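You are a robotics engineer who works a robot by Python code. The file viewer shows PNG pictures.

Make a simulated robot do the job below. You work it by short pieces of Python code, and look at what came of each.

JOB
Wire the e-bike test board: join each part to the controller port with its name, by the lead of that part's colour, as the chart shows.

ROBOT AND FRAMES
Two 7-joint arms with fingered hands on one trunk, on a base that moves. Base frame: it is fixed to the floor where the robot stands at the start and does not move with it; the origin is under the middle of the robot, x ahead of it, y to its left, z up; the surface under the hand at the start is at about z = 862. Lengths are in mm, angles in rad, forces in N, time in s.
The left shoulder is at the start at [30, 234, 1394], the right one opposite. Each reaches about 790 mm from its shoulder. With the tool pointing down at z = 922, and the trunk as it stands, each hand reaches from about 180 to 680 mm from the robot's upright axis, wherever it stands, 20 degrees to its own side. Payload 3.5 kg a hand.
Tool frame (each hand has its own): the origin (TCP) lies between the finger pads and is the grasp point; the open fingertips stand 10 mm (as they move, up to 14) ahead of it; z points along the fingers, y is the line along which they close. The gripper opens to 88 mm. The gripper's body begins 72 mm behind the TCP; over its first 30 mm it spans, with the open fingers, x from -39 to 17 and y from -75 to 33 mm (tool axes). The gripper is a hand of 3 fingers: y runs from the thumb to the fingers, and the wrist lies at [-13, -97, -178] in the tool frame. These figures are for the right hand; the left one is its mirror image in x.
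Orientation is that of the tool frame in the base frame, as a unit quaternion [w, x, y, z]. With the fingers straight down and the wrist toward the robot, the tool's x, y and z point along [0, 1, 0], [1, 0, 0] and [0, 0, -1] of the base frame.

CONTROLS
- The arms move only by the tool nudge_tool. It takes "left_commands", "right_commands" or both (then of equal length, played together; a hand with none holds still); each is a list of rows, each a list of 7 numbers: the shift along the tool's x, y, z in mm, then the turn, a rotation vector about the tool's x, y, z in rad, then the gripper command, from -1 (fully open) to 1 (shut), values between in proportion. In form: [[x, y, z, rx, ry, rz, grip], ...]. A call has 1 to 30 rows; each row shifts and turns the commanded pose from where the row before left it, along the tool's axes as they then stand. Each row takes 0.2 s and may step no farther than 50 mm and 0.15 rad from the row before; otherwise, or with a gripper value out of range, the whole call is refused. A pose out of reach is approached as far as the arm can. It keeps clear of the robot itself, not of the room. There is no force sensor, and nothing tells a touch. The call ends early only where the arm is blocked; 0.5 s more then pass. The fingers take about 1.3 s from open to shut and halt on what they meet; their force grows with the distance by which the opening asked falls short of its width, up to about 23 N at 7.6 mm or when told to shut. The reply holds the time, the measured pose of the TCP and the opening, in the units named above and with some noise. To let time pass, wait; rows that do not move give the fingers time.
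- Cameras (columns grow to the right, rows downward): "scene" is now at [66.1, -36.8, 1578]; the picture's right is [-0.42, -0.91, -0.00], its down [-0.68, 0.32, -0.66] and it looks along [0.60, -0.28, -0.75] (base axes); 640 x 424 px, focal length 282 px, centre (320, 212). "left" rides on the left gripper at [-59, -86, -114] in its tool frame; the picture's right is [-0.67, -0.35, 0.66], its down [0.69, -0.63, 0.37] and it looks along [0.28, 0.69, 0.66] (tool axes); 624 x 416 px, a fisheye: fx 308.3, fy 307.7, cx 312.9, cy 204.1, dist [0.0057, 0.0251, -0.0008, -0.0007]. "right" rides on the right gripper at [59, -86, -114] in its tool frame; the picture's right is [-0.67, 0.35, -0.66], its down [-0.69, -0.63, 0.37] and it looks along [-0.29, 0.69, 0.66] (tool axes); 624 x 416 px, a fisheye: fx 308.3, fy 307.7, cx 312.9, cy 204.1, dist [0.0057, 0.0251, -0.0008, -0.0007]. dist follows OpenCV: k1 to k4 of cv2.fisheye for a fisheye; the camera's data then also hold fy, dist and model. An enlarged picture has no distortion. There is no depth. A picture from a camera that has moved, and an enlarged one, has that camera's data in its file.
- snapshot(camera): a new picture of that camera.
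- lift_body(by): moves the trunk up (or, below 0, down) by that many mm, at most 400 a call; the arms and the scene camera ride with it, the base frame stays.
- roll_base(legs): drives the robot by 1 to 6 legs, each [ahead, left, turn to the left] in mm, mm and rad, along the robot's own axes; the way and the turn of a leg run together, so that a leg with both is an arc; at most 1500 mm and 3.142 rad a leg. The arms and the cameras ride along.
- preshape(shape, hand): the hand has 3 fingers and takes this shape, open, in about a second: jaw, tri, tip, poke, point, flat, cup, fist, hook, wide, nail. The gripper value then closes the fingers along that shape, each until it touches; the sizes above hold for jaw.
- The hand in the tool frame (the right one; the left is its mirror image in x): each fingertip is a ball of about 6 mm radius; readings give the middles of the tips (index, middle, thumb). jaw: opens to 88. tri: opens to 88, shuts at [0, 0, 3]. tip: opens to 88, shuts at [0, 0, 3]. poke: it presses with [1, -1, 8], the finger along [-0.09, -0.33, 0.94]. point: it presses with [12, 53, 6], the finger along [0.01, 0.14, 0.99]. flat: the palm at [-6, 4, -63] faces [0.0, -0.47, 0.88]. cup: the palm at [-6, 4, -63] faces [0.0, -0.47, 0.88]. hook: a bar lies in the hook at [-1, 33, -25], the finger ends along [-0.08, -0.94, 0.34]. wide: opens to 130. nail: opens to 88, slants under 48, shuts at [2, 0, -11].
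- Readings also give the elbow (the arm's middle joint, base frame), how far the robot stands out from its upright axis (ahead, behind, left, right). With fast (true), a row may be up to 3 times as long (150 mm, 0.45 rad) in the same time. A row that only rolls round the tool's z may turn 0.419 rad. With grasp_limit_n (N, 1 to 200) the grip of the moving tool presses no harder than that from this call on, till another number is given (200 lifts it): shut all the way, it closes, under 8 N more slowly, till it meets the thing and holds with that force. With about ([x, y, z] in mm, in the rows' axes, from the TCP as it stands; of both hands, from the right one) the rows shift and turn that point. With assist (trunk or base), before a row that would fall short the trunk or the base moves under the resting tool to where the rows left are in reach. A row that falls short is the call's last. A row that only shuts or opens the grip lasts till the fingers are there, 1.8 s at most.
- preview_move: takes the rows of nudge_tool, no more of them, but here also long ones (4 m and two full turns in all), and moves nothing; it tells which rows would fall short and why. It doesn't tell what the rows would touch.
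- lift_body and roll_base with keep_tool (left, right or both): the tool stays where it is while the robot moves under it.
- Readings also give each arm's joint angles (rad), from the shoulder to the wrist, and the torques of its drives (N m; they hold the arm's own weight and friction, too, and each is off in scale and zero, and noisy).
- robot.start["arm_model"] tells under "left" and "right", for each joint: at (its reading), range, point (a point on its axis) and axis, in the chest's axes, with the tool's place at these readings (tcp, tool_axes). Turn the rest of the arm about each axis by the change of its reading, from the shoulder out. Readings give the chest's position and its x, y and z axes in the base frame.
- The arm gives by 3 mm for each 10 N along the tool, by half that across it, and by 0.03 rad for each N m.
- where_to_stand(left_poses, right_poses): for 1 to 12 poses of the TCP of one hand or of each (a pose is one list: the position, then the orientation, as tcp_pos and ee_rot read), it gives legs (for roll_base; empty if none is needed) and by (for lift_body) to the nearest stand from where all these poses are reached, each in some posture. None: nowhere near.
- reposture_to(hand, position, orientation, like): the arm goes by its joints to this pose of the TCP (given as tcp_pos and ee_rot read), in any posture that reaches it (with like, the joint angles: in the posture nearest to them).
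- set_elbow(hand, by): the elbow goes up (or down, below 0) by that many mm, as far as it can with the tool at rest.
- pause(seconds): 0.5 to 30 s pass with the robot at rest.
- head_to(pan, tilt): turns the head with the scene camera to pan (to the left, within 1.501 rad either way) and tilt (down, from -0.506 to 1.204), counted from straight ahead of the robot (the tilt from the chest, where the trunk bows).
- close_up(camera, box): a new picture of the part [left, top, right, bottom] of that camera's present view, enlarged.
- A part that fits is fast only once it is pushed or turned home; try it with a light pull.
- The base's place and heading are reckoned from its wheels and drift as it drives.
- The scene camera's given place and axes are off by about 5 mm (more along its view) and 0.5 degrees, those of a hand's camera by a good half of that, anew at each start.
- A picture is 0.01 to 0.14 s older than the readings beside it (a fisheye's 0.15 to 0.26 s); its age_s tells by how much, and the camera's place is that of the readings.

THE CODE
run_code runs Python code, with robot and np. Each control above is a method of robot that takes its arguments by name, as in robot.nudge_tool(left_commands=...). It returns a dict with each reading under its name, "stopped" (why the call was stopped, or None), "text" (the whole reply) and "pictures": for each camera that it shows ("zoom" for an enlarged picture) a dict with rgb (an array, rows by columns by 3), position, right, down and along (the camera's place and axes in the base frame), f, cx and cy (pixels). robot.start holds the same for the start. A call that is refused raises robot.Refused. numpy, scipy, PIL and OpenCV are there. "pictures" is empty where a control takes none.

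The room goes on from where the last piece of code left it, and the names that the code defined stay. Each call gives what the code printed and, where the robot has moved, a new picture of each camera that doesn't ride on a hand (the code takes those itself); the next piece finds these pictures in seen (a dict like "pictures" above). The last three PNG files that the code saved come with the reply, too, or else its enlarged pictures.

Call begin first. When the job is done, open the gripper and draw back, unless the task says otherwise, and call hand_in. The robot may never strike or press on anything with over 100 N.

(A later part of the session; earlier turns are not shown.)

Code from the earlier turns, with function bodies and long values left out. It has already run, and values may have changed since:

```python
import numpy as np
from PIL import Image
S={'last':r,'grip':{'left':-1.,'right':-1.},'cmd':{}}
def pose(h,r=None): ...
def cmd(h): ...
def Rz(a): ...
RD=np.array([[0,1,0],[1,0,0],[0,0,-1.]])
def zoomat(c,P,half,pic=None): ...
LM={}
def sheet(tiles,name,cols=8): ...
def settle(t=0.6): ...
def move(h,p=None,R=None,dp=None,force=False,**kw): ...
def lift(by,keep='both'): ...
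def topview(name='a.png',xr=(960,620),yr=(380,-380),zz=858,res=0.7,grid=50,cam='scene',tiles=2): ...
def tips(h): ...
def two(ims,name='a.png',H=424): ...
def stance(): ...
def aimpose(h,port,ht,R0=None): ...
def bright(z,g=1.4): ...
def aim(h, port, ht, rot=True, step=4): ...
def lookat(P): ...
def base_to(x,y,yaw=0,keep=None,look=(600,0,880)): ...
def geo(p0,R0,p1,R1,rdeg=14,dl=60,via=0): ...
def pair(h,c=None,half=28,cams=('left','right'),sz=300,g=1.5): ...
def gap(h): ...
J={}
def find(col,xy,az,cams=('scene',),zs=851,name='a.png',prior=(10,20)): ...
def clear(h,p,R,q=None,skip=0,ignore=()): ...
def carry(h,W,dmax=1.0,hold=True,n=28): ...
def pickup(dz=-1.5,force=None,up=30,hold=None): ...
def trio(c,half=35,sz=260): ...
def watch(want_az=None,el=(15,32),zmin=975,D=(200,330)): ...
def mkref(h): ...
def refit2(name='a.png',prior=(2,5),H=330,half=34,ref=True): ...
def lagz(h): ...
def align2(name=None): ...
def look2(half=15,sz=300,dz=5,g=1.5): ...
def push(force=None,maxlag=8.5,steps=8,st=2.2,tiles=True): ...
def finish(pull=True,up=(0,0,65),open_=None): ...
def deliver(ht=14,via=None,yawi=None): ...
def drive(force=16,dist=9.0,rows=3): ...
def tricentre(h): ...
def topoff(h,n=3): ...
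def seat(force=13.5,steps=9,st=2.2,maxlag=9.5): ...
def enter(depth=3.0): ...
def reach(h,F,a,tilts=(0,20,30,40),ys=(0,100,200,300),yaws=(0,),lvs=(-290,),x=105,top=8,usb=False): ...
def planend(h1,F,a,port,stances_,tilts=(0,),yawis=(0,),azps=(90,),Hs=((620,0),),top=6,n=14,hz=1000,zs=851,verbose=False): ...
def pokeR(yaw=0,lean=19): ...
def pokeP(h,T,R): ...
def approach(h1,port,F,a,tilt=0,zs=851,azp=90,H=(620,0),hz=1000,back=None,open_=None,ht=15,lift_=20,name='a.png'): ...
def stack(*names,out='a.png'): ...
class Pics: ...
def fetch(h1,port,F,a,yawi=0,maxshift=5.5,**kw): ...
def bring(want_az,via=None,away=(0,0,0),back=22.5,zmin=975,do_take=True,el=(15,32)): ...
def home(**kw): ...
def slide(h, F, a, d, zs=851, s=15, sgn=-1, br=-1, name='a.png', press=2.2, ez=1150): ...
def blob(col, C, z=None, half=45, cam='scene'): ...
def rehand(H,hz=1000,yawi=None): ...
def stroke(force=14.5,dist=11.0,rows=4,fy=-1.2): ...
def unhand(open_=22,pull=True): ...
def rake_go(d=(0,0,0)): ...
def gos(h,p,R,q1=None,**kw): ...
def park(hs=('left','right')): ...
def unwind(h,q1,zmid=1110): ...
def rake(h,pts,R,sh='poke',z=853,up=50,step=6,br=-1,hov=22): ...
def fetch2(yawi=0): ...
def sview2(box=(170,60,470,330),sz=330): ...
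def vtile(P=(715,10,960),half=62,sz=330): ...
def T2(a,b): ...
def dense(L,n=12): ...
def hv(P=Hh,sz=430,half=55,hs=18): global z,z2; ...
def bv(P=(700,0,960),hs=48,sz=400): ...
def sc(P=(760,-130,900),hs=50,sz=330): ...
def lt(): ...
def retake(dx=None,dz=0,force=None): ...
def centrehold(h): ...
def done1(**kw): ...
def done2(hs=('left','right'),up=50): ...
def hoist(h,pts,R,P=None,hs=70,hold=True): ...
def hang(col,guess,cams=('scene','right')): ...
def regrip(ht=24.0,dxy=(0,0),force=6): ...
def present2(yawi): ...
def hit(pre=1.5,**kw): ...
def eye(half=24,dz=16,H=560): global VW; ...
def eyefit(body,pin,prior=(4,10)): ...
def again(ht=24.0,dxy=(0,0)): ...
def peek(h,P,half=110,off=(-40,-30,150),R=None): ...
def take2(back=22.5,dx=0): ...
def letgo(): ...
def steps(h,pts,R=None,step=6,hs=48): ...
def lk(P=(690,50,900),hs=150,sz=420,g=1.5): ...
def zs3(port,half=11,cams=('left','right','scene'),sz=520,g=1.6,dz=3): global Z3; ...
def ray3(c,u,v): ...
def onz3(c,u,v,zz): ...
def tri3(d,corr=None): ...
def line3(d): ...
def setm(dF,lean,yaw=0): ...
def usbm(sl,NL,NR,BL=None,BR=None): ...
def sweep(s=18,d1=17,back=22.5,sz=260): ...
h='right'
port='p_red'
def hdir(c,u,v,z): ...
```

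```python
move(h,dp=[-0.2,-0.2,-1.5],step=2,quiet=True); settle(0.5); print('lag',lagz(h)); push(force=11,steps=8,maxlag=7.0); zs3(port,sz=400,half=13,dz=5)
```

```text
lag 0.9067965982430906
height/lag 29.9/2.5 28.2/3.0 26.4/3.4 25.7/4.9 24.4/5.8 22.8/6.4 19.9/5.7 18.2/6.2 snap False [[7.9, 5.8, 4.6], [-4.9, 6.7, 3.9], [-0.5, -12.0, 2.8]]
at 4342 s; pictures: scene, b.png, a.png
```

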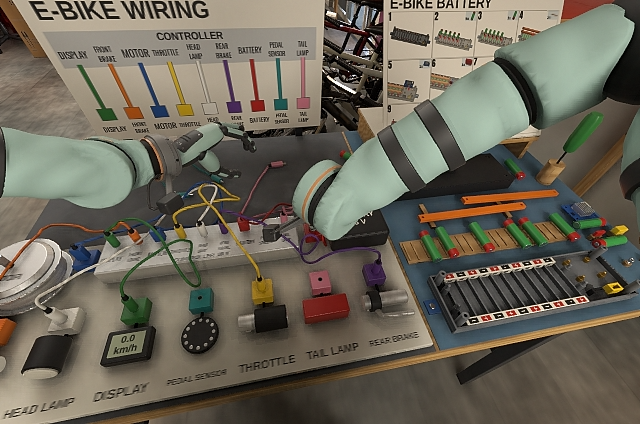

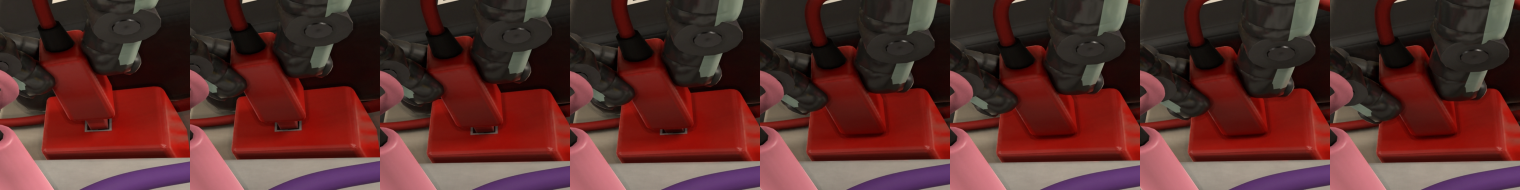

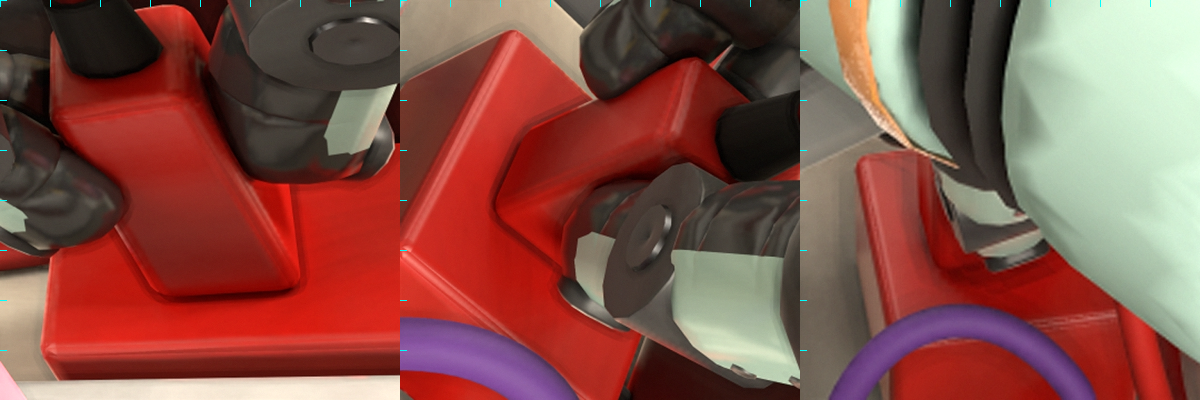

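```python
done1()
```

```text
pull lag 0.6
front over the socket -0.9, off [-1.9  1.1] lean [-2.   3.3]
d -0.9087787038682791
at 4351 s; pictures: scene, a.png
```

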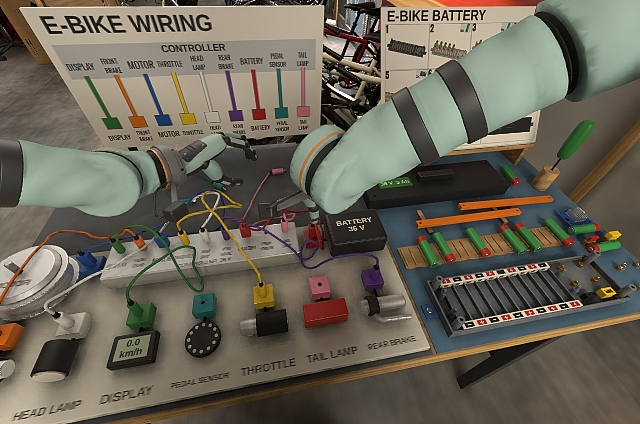

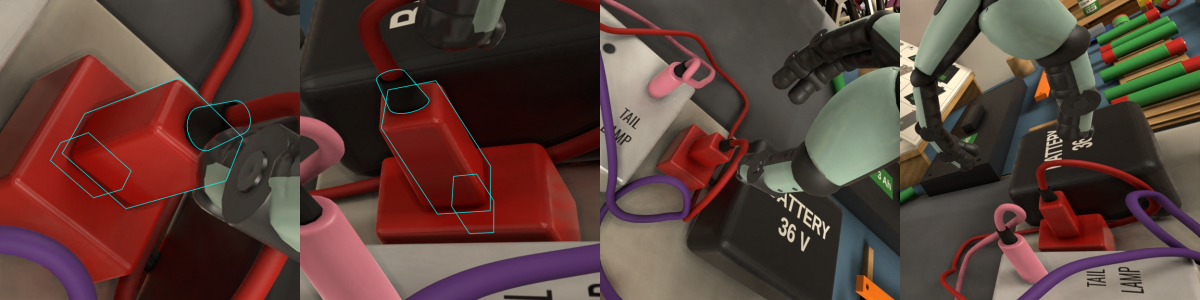

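```python
done2(); lookat((720,-40,860)); topview('a.png',(980,460),(240,-320),res=0.55)
```

```text
15 ['c_blue', 'c_green', 'c_orange', 'c_pink', 'c_purple', 'c_red', 'c_white', 'c_yellow', 'p_blue', 'p_green', 'p_orange', 'p_purple', 'p_red', 'p_white', 'p_yellow']
at 4362 s; pictures: scene, a.png
```

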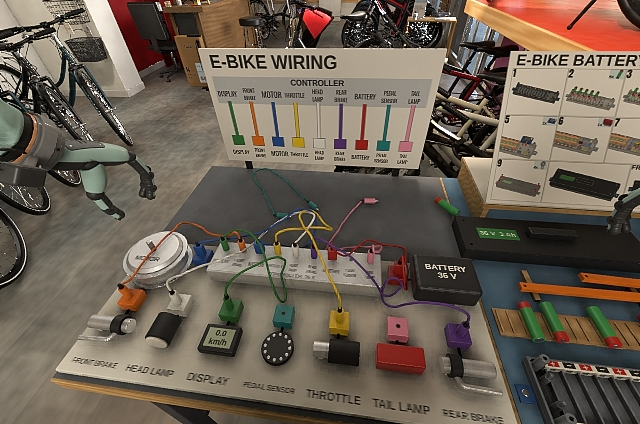

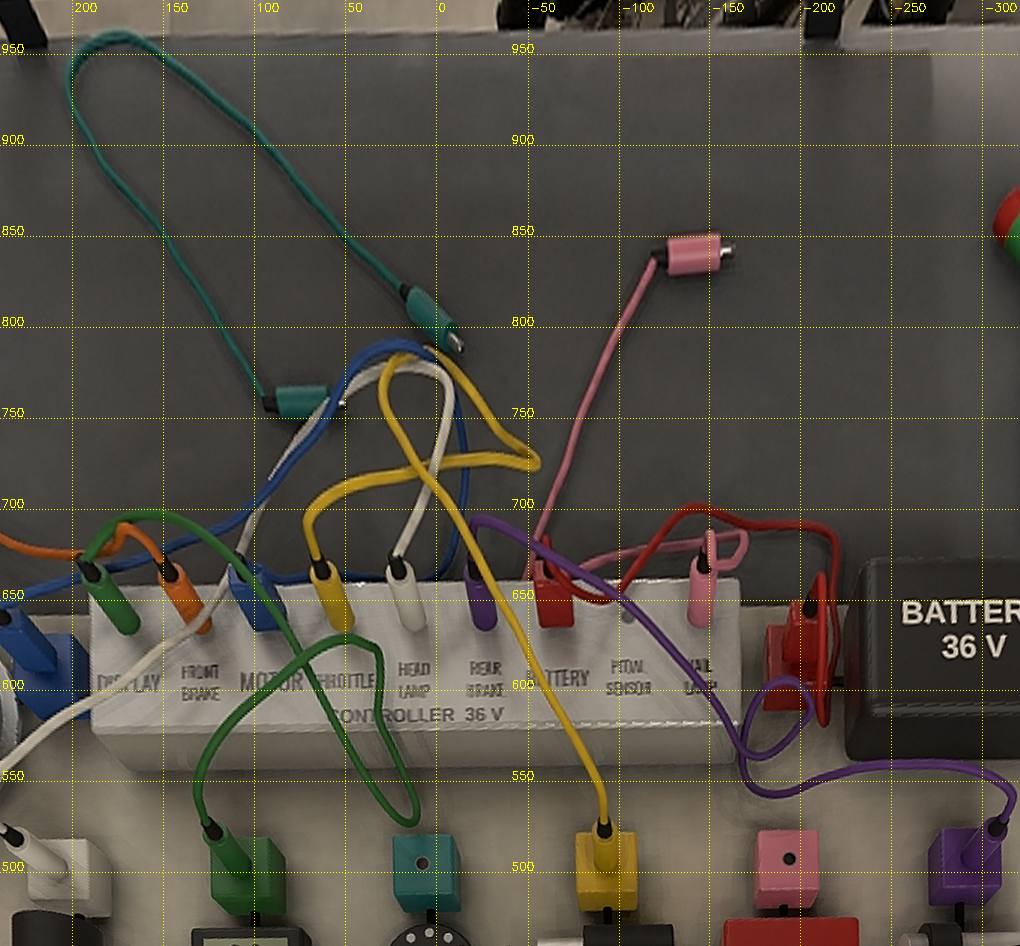

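```python
base_to(87,40,0,look=(720,40,860))
F,a,w=find('teal',(758,72),-90)
planend('right',F,a,'p_teal',[(15,-70,0,-255),(15,0,0,-255),(15,-70,15,-255),(40,0,15,-270),(40,-40,25,-270),(60,-60,25,-270),(15,0,15,-270),(30,40,25,-270)],tilts=(0,),yawis=(-30,0),azps=(90,105),Hs=((600,50),(560,50)),hz=1040,top=8)
```

```text
reloc shift [-1.06 -1.  ] deg -0.00 res [0.02 0.07 0.03 0.04]
stance [  90.5   33.2    0.  -253. ]
teal front [759.5   58.   857.87] az -87.4 el 0.0 w [ 1.    0.04 -0.  ]
12 bad 
1.2 (30, 40, 25, -270) tilt 0 azp 105 (600, 50) yawi -30 0.7 0.6 [ 1.4  1.5 -0.8  1.7] [ 1.6 -0.4  1.5] [ 1.5  1.4 -0.8  2.1] [ 1.5  1.4 -1.2  1.3]
1.3 (30, 40, 25, -270) tilt 0 azp 105 (600, 50) yawi 0 0.7 0.6 [ 1.4  1.5 -0.8  1.7] [ 1.6 -0.4  1.5] [ 1.5  1.4 -0.8  2.1] [ 1.5  1.4 -1.6  2. ]
1.4 (40, 0, 15, -270) tilt 0 azp 105 (600, 50) yawi -30 0.8 0.6 [ 1.   1.4 -1.1  1.6] [ 1.4 -0.5  1.8] [ 1.8  1.3 -0.9  2.2] [ 1.9  1.3 -1.3  1.5]
1.4 (40, -40, 25, -270) tilt 0 azp 105 (600, 50) yawi -30 0.8 0.6 [ 1.2  1.4 -1.2  1.7] [ 1.3 -0.6  2. ] [ 1.6  1.4 -0.8  2. ] [ 1.8  1.4 -1.2  1.3]
1.5 (40, -40, 25, -270) tilt 0 azp 105 (600, 50) yawi 0 0.8 0.7 [ 1.2  1.4 -1.2  1.7] [ 1.3 -0.6  2. ] [ 1.6  1.4 -0.8  2. ] [ 1.8  1.4 -1.7  2. ]
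1.5 (60, -60, 25, -270) tilt 0 azp 105 (600, 50) yawi -30 0.9 0.6 [ 1.2  1.4 -1.3  1.8] [ 1.2 -0.7  2.2] [ 1.7  1.4 -0.8  2. ] [ 1.9  1.4 -1.2  1.3]
1.5 (15, 0, 15, -270) tilt 0 azp 105 (600, 50) yawi -30 0.9 0.6 [ 0.8  1.5 -1.1  1.4] [ 1.6 -0.5  1.6] [ 1.7  1.3 -0.9  2.1] [ 1.8  1.4 -1.3  1.4]
1.6 (40, 0, 15, -270) tilt 0 azp 105 (600, 50) yawi 0 0.8 0.8 [ 1.   1.4 -1.1  1.6] [ 1.4 -0.5  1.8] [ 1.8  1.3 -0.9  2.2] [ 1.8  1.5 -1.5  2.2]
at 4366 s; pictures: scene, a.png
```

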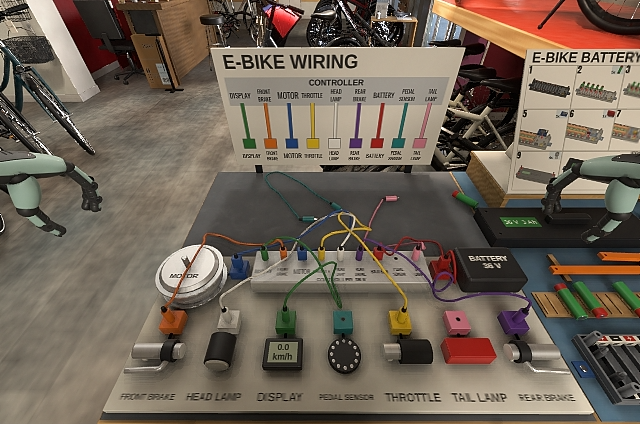

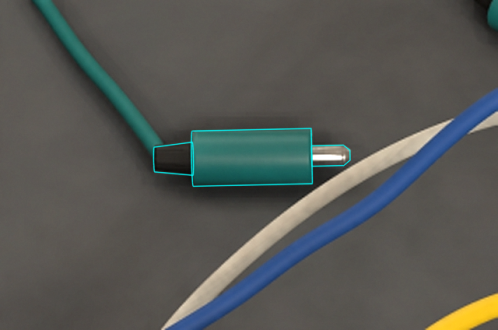

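```python
base_to(30,40,25,look=(720,50,860)); lift(-270-stance()[3]); lookat((740,50,860))
F,a,w=find('teal',(759,72),-87,prior=(4,8),name='b.png')
approach('right','p_teal',F,a,tilt=0,azp=105,H=(600,50),hz=1050)
```

```text
reloc shift [0.42 0.12] deg 0.04 res [0.26 0.3  0.15 0.09 0.1 ]
stance [  29.2   40.5   25.3 -253. ]
lift None [-179.0, 276.0] False
teal front [759.44  58.06 857.81] az -87.7 el 0.1 w [1.   0.04 0.  ]
clear [('plug_c_orange', 37), ('plug_c_green', 40), ('plug_c_yellow', 45)] q [ 1.8  1.  -1.9  1.3  1.4 -1.   1.7]
teal front [759.04  56.93 857.82] az -88.4 el 0.0 w [1.   0.03 0.  ]
shift [-0.4 -1.1  0. ] score 103
at 4382 s; pictures: scene, b.png, a.png
```

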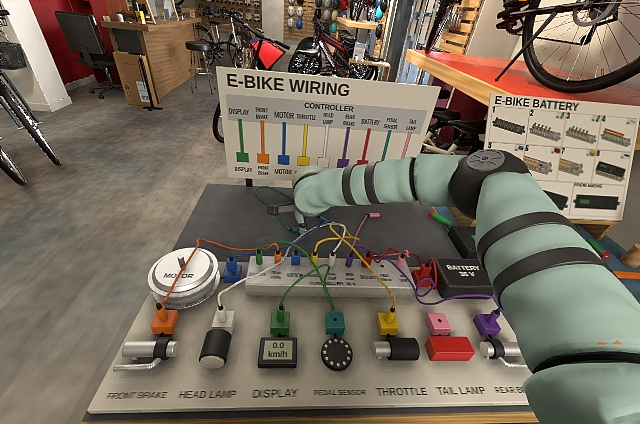

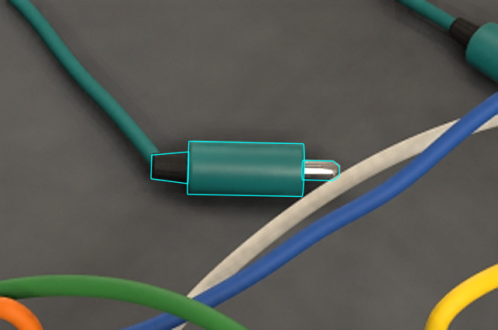

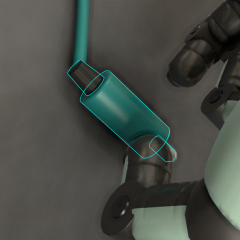

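```python
ok=pickup(); print(ok); h='right'; Image.open('a.png').save('b.png')
if ok:
    carry(h,geo(*cmd(h),np.array([750,85,1020.]),cmd(h)[1],dl=40)); present2(-30)
```

```text
tips z [857.3 885.3 857.4] gap 19.2 [[4.7, 8.4, -9.9], [-8.1, -2.0, -49.5], [1.0, -10.8, -12.6]]
True
held [ -3.7  -0.3 -11.8] [-1.    0.06  0.02] | a [ 0.23 -0.66 -0.72] tip-port [ -4.6  37.7 141.8]  ties [None, None]
pinch 7.9 behind front, outward -1.4, pivot 1.0 deg, gap 19.4
take posture [ 1.7  0.3 -0.9  1.5  1.2 -1.3  2. ] [('plug_c_blue', 119), ('plug_c_yellow', 120), ('plug_c_orange', 124)]
h2 camera says [2.8 1.2 1. ] [ 0.    0.03 -0.02]
at 4411 s; pictures: scene, c.png
```

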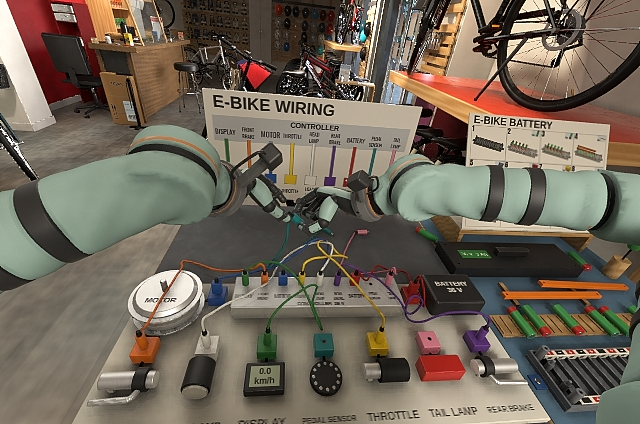

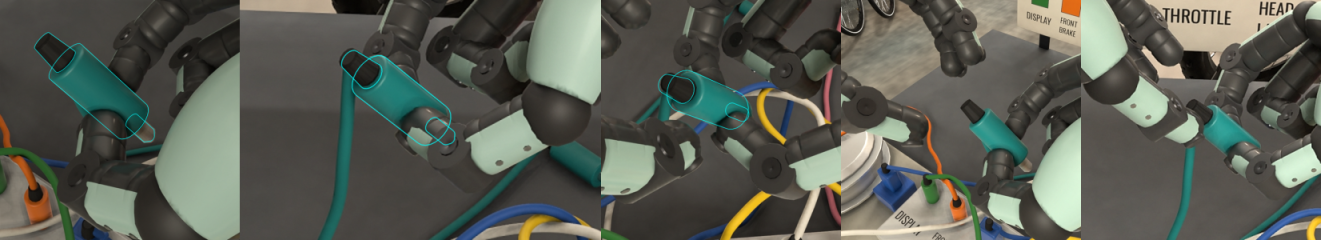

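```python
take2(); F,a,w=J['seen']; Image.fromarray(trio(F-18*a,sz=380)).save('a.png')
```

```text
[[-9.2, 4.5, 3.9], [8.0, 4.1, 3.2], [0.1, -14.0, 3.6]] gap 18.3 w 1.3
centre [-0.8 -2.8  3.6]
at 4416 s; pictures: scene, b.png, a.png
```

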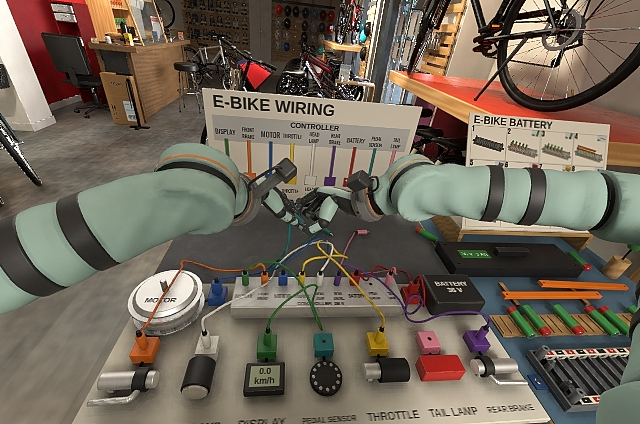

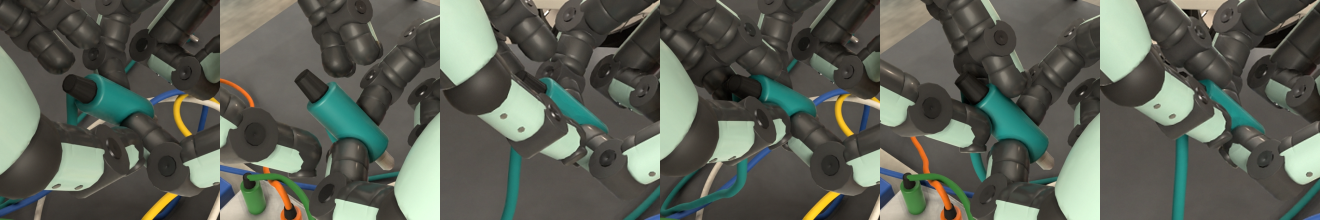

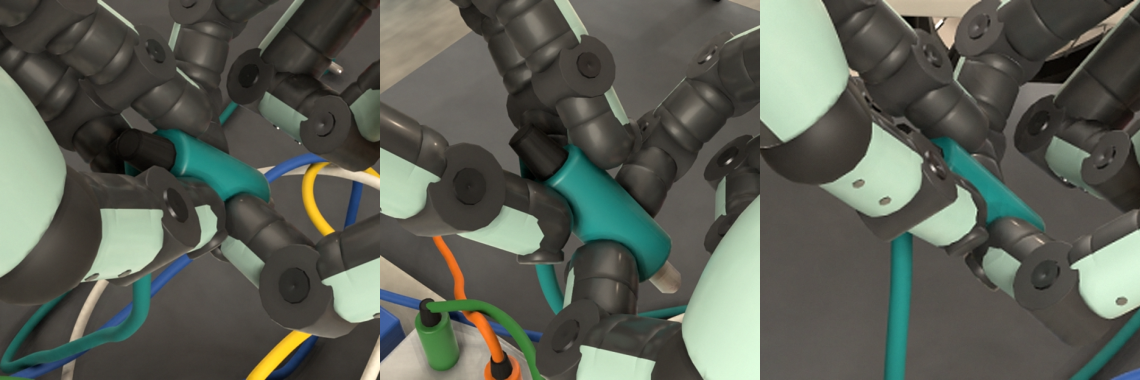

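```python
h='left'; port='p_teal'; letgo(); print(gap(h)); move('right',dp=[0,-130,40],step=25,quiet=True)
P,R=aimpose(h,LM[port],14,Rz(-30)@RD); print(P,'clear',clear(h,P-[0,0,29],R,skip=25,ignore=(port,)))
carry(h,geo(*cmd(h),P+[-10,5,85],R,rdeg=16)); J['ref']=None; mkref(h)
carry(h,geo(*cmd(h),P+[-14,0,6],R,dl=25)); carry(h,geo(*cmd(h),P,R,dl=15)); settle(0.5)
watch(want_az=245,zmin=985,el=(20,36)); lookat(LM[port]); refit2(prior=(4,10),H=330); topview('b.png',(980,460),(240,-200),res=0.8,tiles=1)
```

```text
held [-1.8 -2.  28.5] [0.02 0.01 1.  ] | a [ 0.24 -0.64 -0.73] tip-port [ -3.9  36.6 141.6]  ties [None, None]
15.3
[494.61   1.66 936.96] clear [('ctrl', 36), ('part_teal', 44), ('board', 57)]
observer right [ 538. -110.  991.] view from [-0.14 -0.81  0.57] dist 276 44
held [-1.2 -3.  27.3] [-0.03 -0.03  1.  ] | lean [-3.5 -0.9] tip-port [-0.1  2.4 15.1]  ties [None, [0.8, 0.5, 0.9]]
at 4440 s; pictures: scene, a.png, b.png
```

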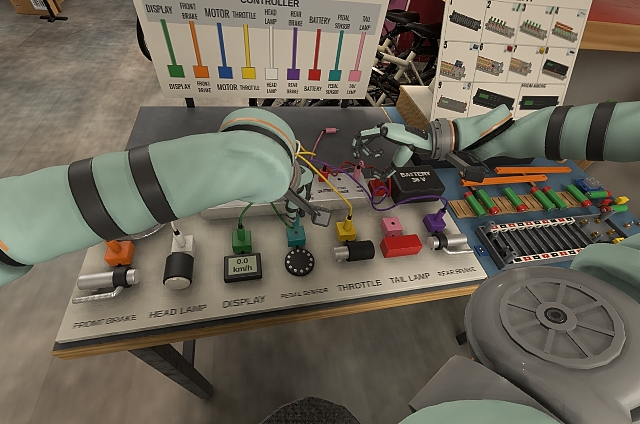

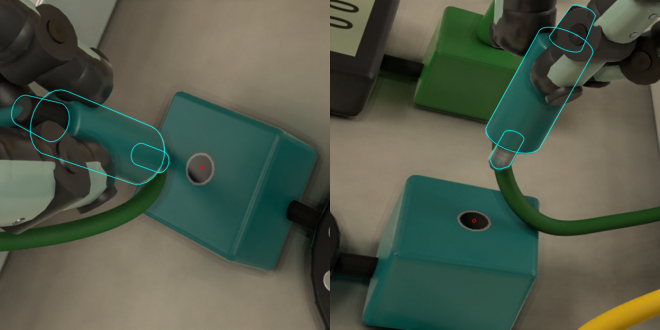

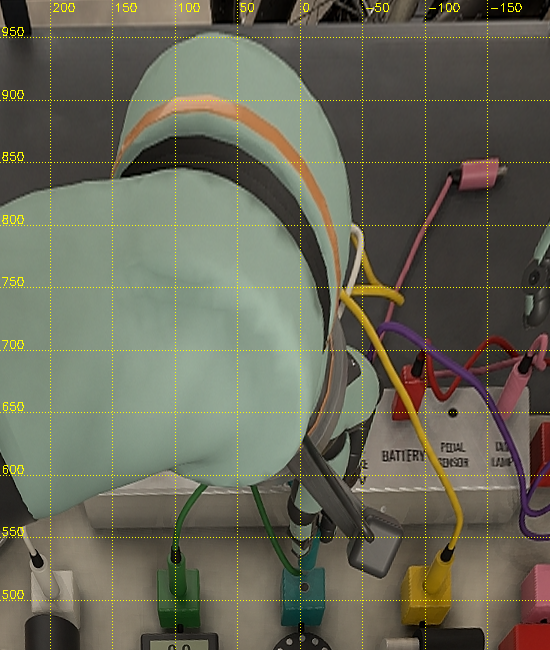

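```python
print(S['last']['left_fingertips'],gap(h)); zs3(port,half=45,dz=20,sz=520,g=1.6)
```

```text
[[-9.2, 1.6, 3.8], [7.7, 4.0, 4.0], [0.7, -12.5, 3.0]] 15.3
at 4440 s; pictures: a.png
```

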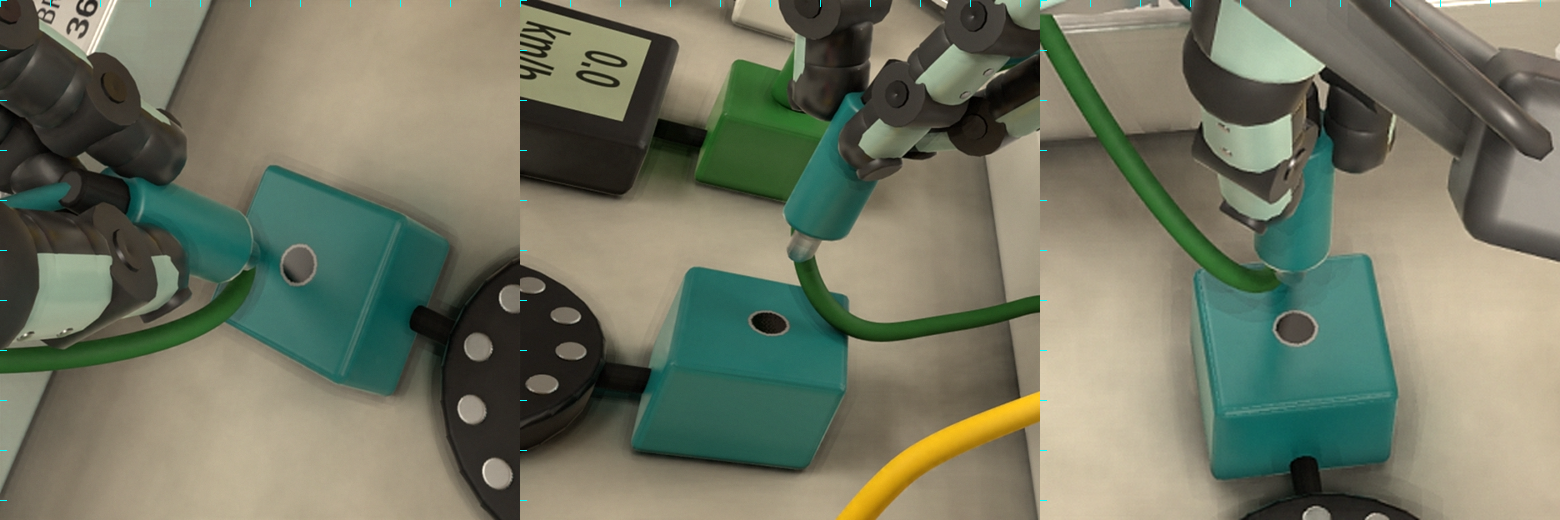

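```python
def curve3(c1,p1,c2,p2,n=200):
    p2=np.array(p2,float); t=np.linspace(0,len(p2)-1,n); q=np.stack([np.interp(t,range(len(p2)),p2[:,k]) for k in (0,1)],1); out=[]
    R2=[ray3(c2,*v) for v in q]
    for u in p1:
        o,d=ray3(c1,*u); D=[]
        for o2,d2 in R2:
            nn=np.cross(d,d2); D.append((o2-o)@nn/np.linalg.norm(nn))
        D=np.array(D); idx=list(np.where(D[:-1]*D[1:]<=0)[0]) or [np.abs(D).argmin()]
        print(u,[((tri3({c1:u,c2:tuple(q[i])})-LM[J['port']]).round(1).tolist(),round(abs(D[i]),1)) for i in idx])
rc=[(274,228),(282,265),(292,295),(312,318),(345,331),(400,329),(460,316),(520,305)]
lc=[(0,362),(80,357),(150,340),(205,318),(235,292),(250,270)]
sc_=[(10,20),(50,110),(100,190),(160,255),(195,280),(225,284),(240,272)]
print('left-scene'); curve3('left',lc,'scene',sc_); print('left-right'); curve3('left',lc,'right',rc); print('right-scene'); curve3('right',rc,'scene',sc_)
```

```text
left-scene
(0, 362) [([17.3, 34.6, 44.4], np.float64(0.1))]
(80, 357) [([9.6, 28.6, 35.4], np.float64(0.0))]
(150, 340) [([5.3, 22.0, 25.7], np.float64(0.3))]
(205, 318) [([2.7, 15.3, 17.1], np.float64(0.2))]
(235, 292) [([5.9, 9.8, 6.9], np.float64(0.0))]
(250, 270) [([5.8, 5.1, 5.4], np.float64(0.0)), ([5.0, 5.0, 6.6], np.float64(0.0))]
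left-right
(0, 362) [([71.6, 52.5, -16.8], np.float64(6.2))]
(80, 357) [([54.1, 42.0, -18.2], np.float64(0.4))]
(150, 340) [([37.2, 29.9, -17.3], np.float64(0.2))]
(205, 318) [([23.4, 19.2, -12.9], np.float64(0.0))]
(235, 292) [([14.3, 10.9, -5.8], np.float64(0.2))]
(250, 270) [([9.0, 5.4, 0.5], np.float64(0.1))]
right-scene
(274, 228) [([-2.8, 6.5, 17.2], np.float64(0.1))]
(282, 265) [([1.7, 5.5, 10.1], np.float64(1.0))]
(292, 295) [([5.9, 4.7, 4.2], np.float64(1.2))]
(312, 318) [([11.3, 5.7, -1.6], np.float64(0.0)), ([10.6, 2.6, 0.7], np.float64(0.0))]
(345, 331) [([20.2, 11.6, -7.6], np.float64(0.2))]
(400, 329) [([33.0, 18.7, -9.6], np.float64(0.1))]
(460, 316) [([47.0, 26.0, -8.0], np.float64(0.3))]
(520, 305) [([61.5, 31.7, -5.3], np.float64(0.3))]
at 4440 s; pictures: none, as the robot has not moved
```

```python
F,a,w=S['fit']; off=cmd(h)[0]-(F+9*a-LM[port]); T=[]
def tipto(v,step=5): move(h,off+np.array(v,float),step=step,quiet=True,force=True)
tipto((-12,3,15)); tipto((-12,3,3)); settle(0.5); T.append(pair(h,c=LM[port]+[5,0,10],half=35,cams=('right',),sz=280,g=1.5))
tipto((8,7,3),4); settle(0.5); T.append(pair(h,c=LM[port]+[5,0,10],half=35,cams=('right',),sz=280,g=1.5))
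tipto((28,12,3),4); settle(0.5); T.append(pair(h,c=LM[port]+[5,0,10],half=35,cams=('right',),sz=280,g=1.5))
tipto((0,2,3),4); settle(0.5); T.append(pair(h,c=LM[port]+[5,0,10],half=35,cams=('right',),sz=280,g=1.5))
sheet(T,'b.png',4); zs3(port,half=35,dz=12,sz=420,g=1.6); print(S['last']['left_fingertips'])
```

```text
[[-9.2, 1.6, 3.8], [7.7, 4.0, 4.0], [0.7, -12.5, 3.0]]
at 4449 s; pictures: scene, b.png, a.png
```

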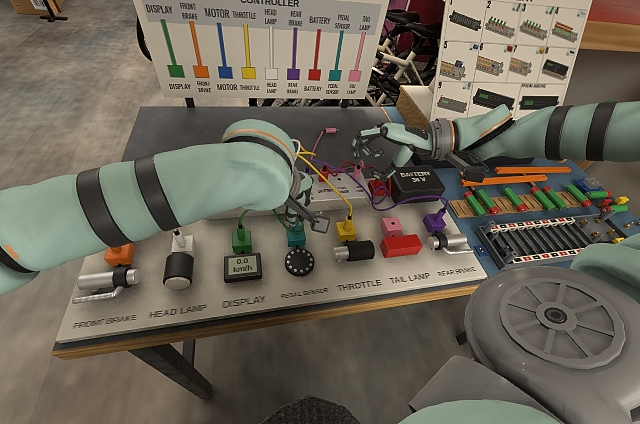

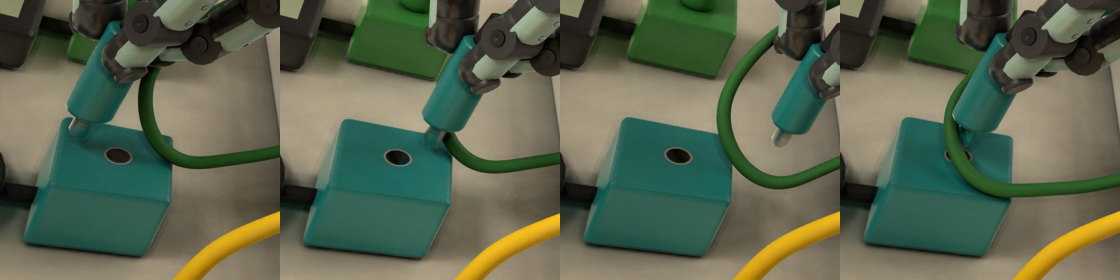

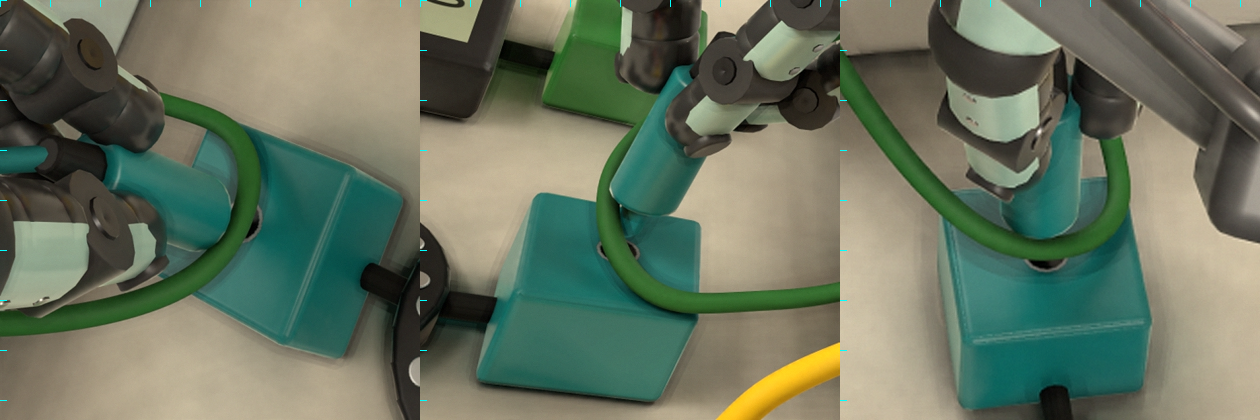

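```python
T=[]
def tl(): settle(0.5); T.append(pair(h,c=LM[port]+[0,18,5],half=48,cams=('right',),sz=280,g=1.5))
tipto((-7,18,3),4); tl(); tipto((-10,32,2),4); tipto((-10,44,-7),4); tl(); tipto((-10,44,-10),4); tipto((-4,40,-10),4); tipto((-6,40,28),8); tl()
tipto((-20,5,24),10); tipto((-14,0,4),6); tl(); sheet(T,'b.png',4); zs3(port,half=40,dz=12,sz=420,g=1.6); print(S['last']['left_fingertips'])
```

```text
[[-9.2, 1.6, 3.8], [7.7, 4.0, 4.0], [0.7, -12.5, 3.0]]
at 4460 s; pictures: scene, b.png, a.png
```

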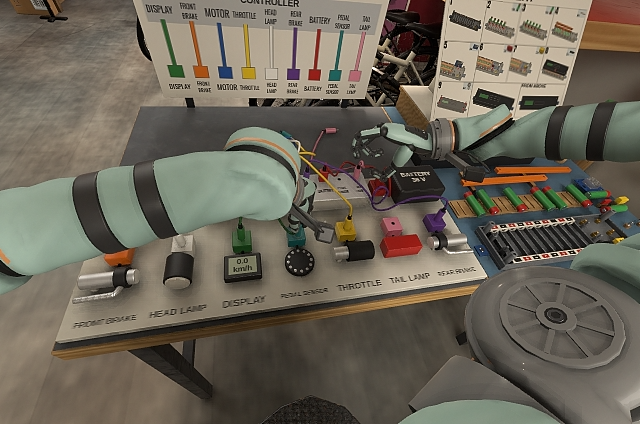

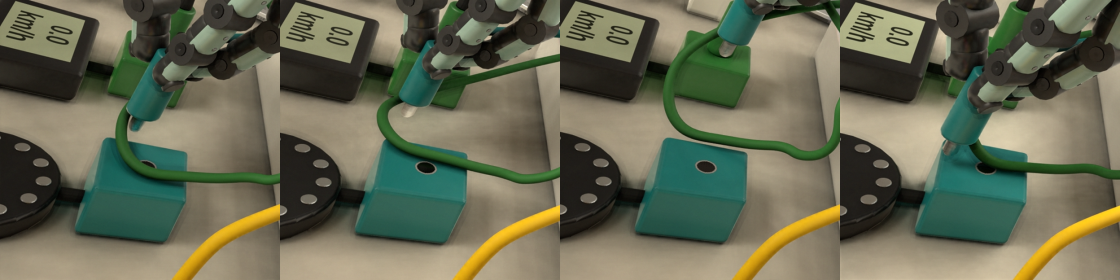

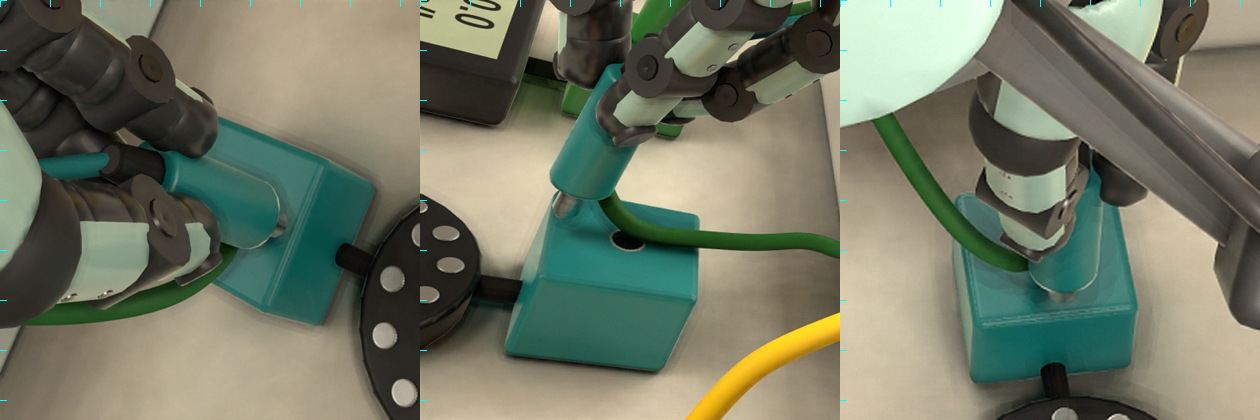

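```python
z1=zoomat('right',[540,30,930],125); tipto((-20,0,45),8); tipto((-25,0,95),12); settle(0.7); z2=zoomat('right',[540,30,940],125)
two([np.array(bright(z1,1.5)),np.array(bright(z2,1.5))],'a.png',H=620)
```

```text
at 4463 s; pictures: scene, a.png
```

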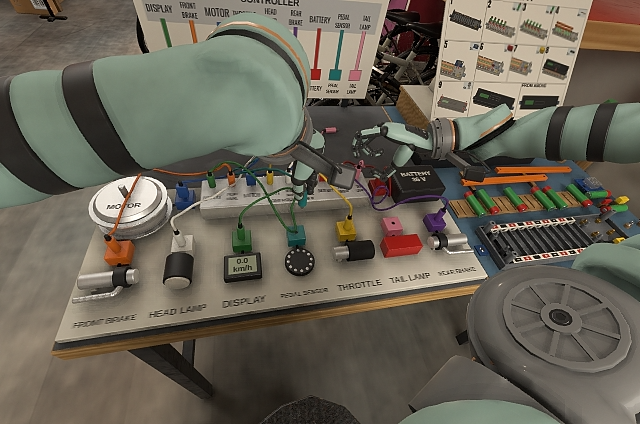

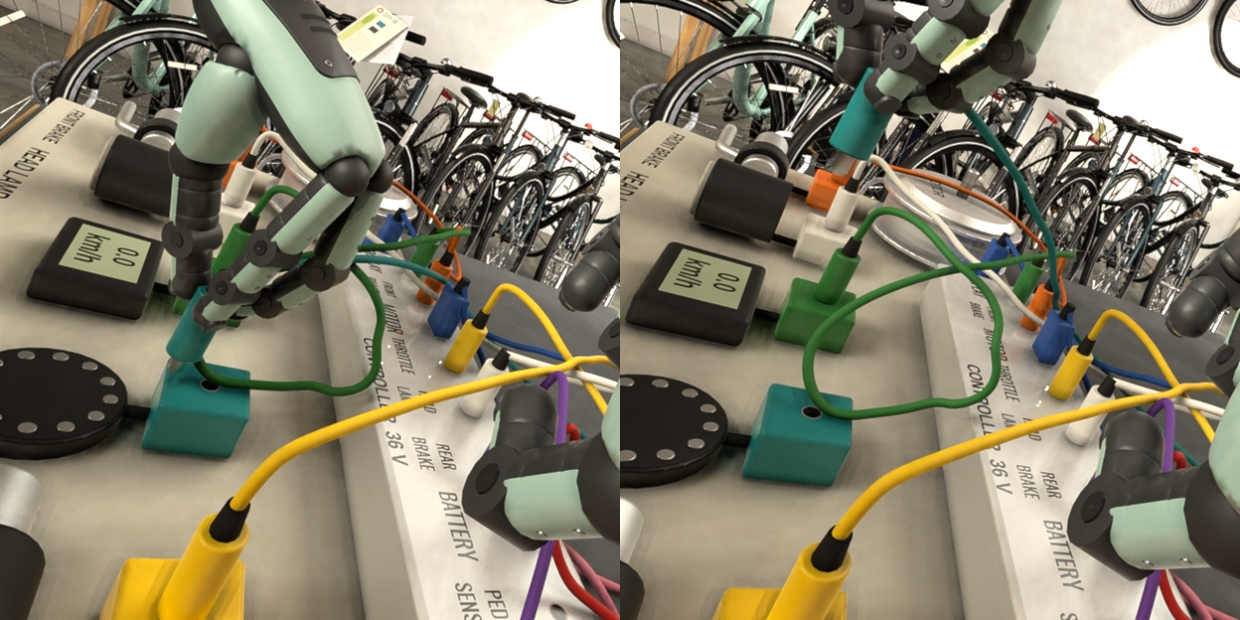

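```python
carry(h,geo(*cmd(h),np.array([490,135,1045.]),cmd(h)[1],dl=40)); settle(0.7); print(gap(h))
LM['tmp']=np.array([535,25,910.]); zs3('tmp',half=75,cams=('right','scene'),sz=700,dz=0,g=1.5); del LM['tmp']
```

```text
15.3
at 4467 s; pictures: scene, a.png
```

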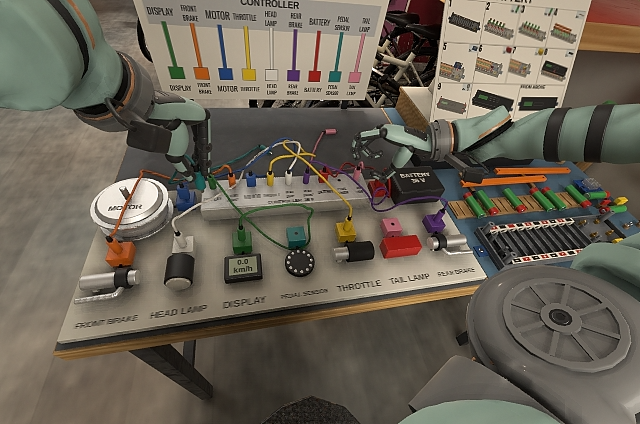

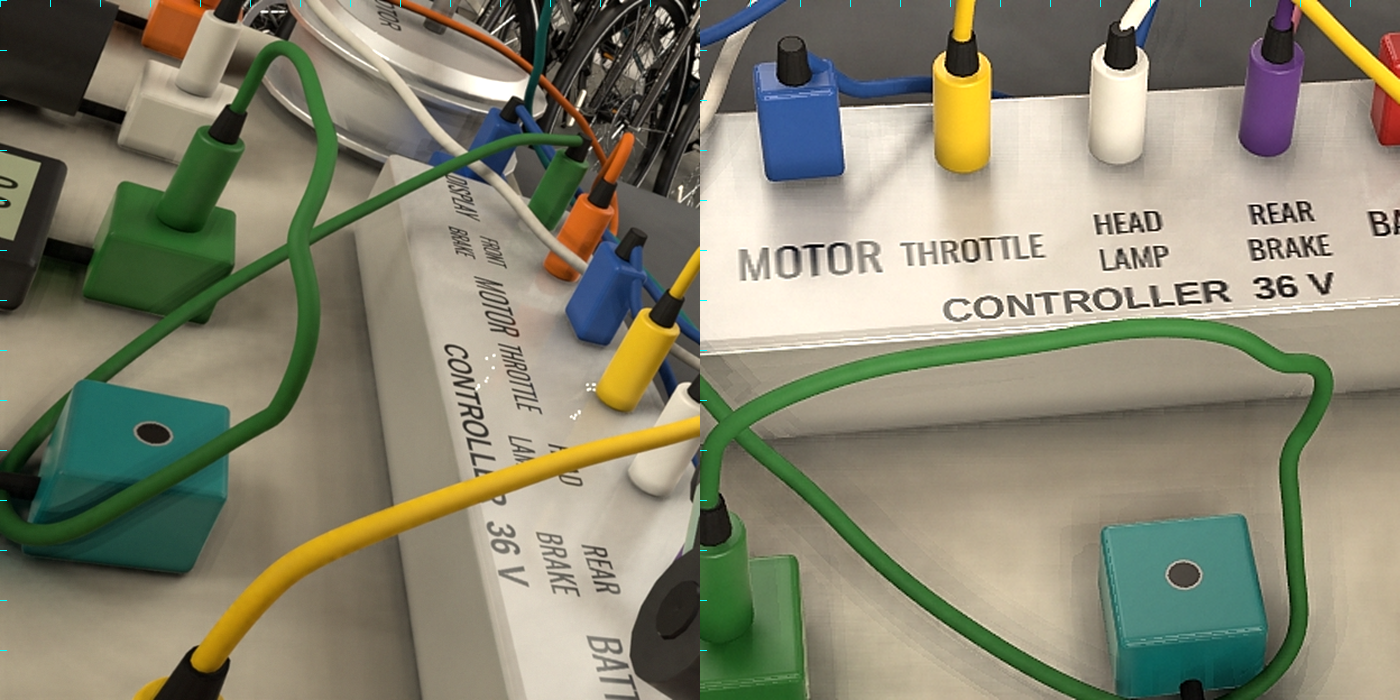

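```python
Rk=cmd(h)[1]; carry(h,geo(*cmd(h),off+np.array([0,0,100.]),Rk,dl=40)); tipto((0,0,50),12); tipto((0,0,12),8); settle(0.5); refit2(prior=(3,8),H=330,name='b.png'); zs3(port,half=45,dz=15,sz=420,g=1.6)
```

```text
held [-0.5 -2.8 27.8] [-0.04 -0.05  1.  ] | lean [-4.6 -1. ] tip-port [-1.3 -0.9 11.1]  ties [None, [0.7, 0.5, 0.9]]
at 4475 s; pictures: scene, b.png, a.png
```

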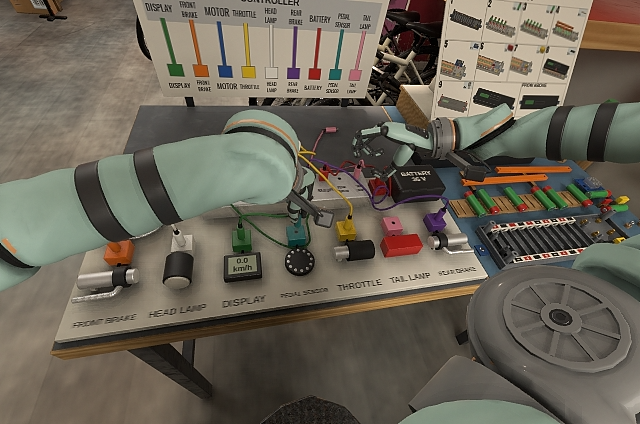

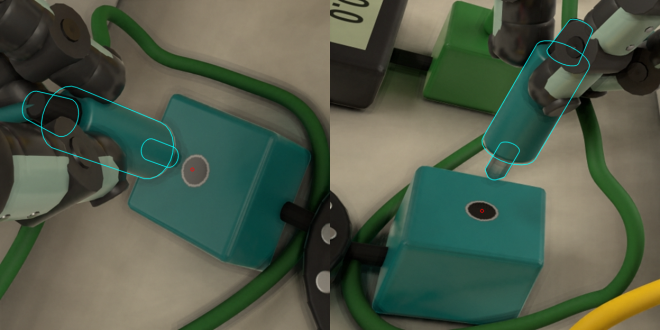

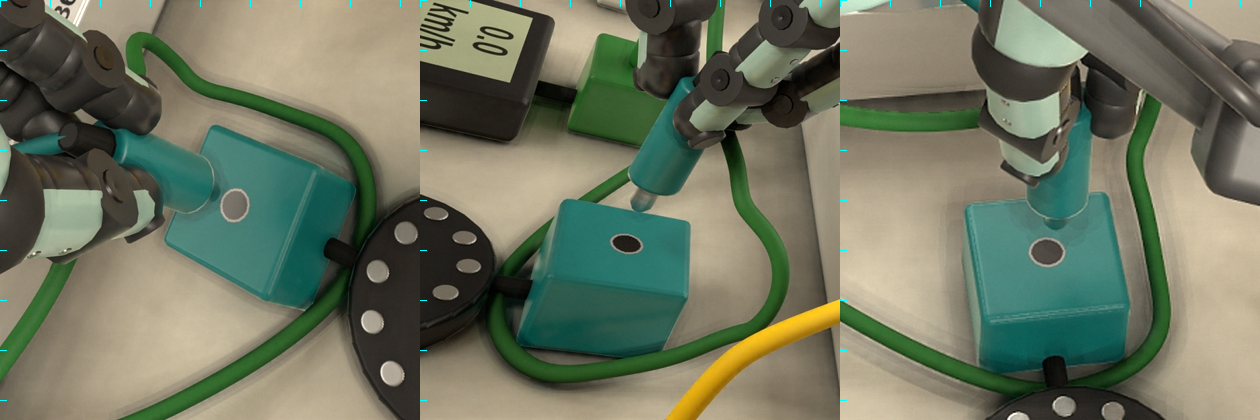

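```python
align2('b.png'); t0=look2(sz=300); enter(3.0); t1=look2(sz=300); Image.fromarray(np.hstack([t0,t1])).save('a.png'); print(S['last']['left_fingertips'],lagz(h))
```

```text
left at [493.02   0.05 928.8 ] w 0.3 q [ 1.75  0.13 -1.21  1.59  1.35 -1.43  1.31] elbow [ 312.  333. 1087.]
held [ 0.4 -2.7 28.1] [-0.02 -0.04  1.  ] | lean [0.8 0.2] tip-port [1.4 1.1 6.1]  ties [None, [0.9, 0.4, 0.7]]
left at [492.21  -0.66 926.  ] w 0.3 q [ 1.74  0.13 -1.22  1.58  1.35 -1.43  1.31] elbow [ 312.  330. 1087.]
held [ 0.8 -3.2 29.2] [-0.02 -0.03  1.  ] | lean [0.6 0.1] tip-port [-0.1  1.   2.1]  ties [None, [0.7, 0.6, 0.9]]
entered: lag [-0.24  0.36  0.75]
[[-9.4, 3.6, 3.6], [7.7, 4.0, 4.0], [1.5, -11.9, 3.9]] 0.7534728862394786
at 4479 s; pictures: scene, b.png, a.png
```

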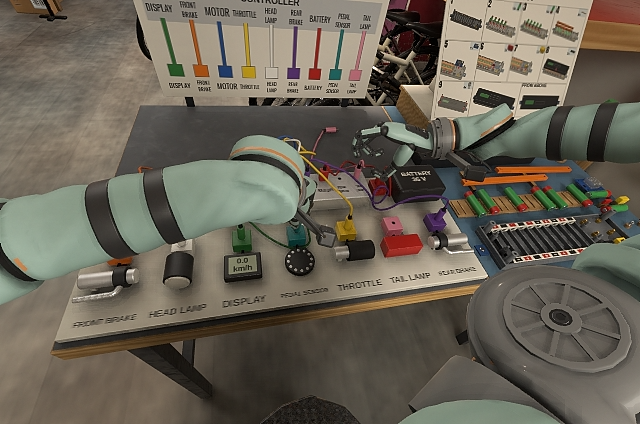

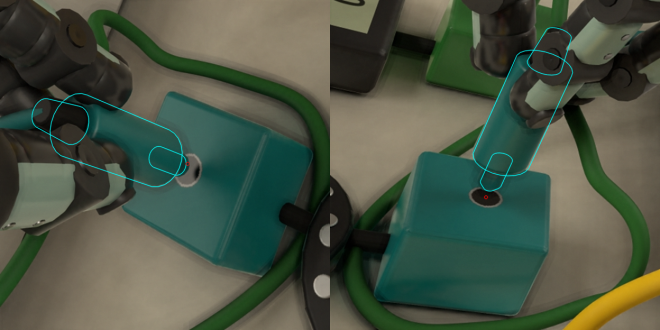

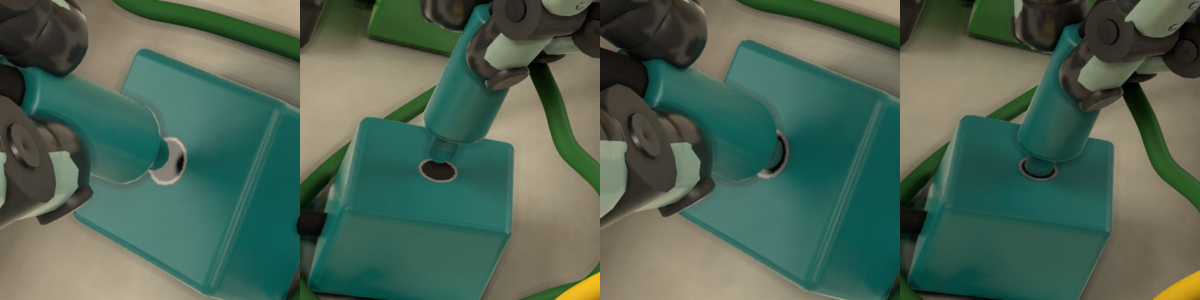

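```python
hit(pre=1.5,force=14)
```

```text
height 25.3 lag 3.3 top [ 4.1 -5.5] [[-7.0, -4.5, 1.1], [7.0, -1.3, 2.8], [1.2, -2.7, 1.8]]
at 4481 s; pictures: scene, a.png
```

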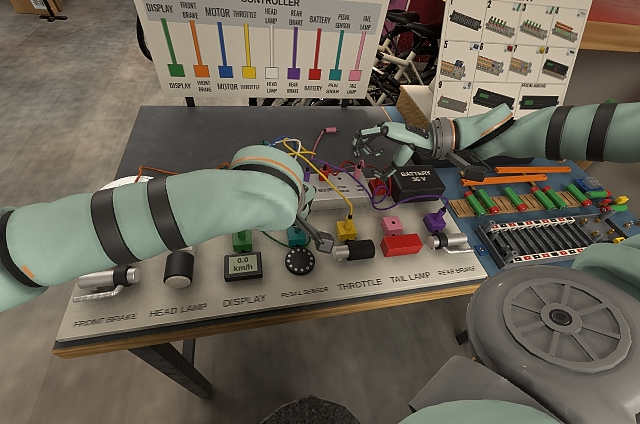

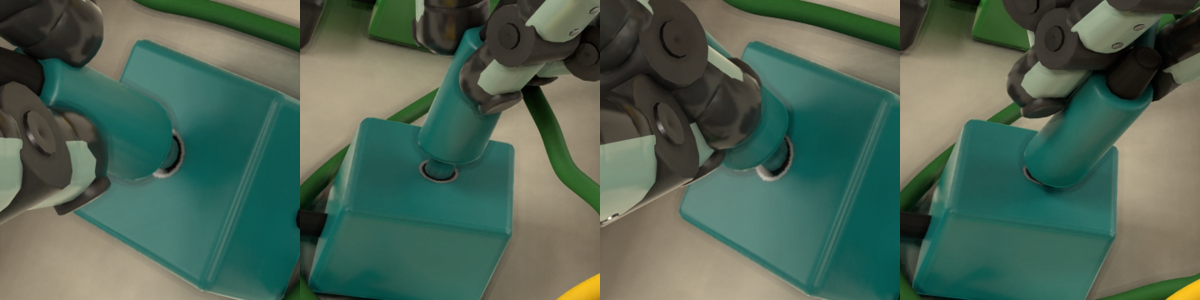

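```python
print(tips(h)-LM[port], pose(h)[0]-LM[port], cmd(h)[0]-LM[port]); zs3(port,half=35,dz=20,sz=520,g=1.7)
```

```text
[[-9.34 -5.71 23.48]
 [ 0.59  5.78 23.02]
 [-3.64  0.48 23.09]] [-2.   -1.92 24.96] [-0.11 -2.63 22.  ]
at 4481 s; pictures: a.png
```

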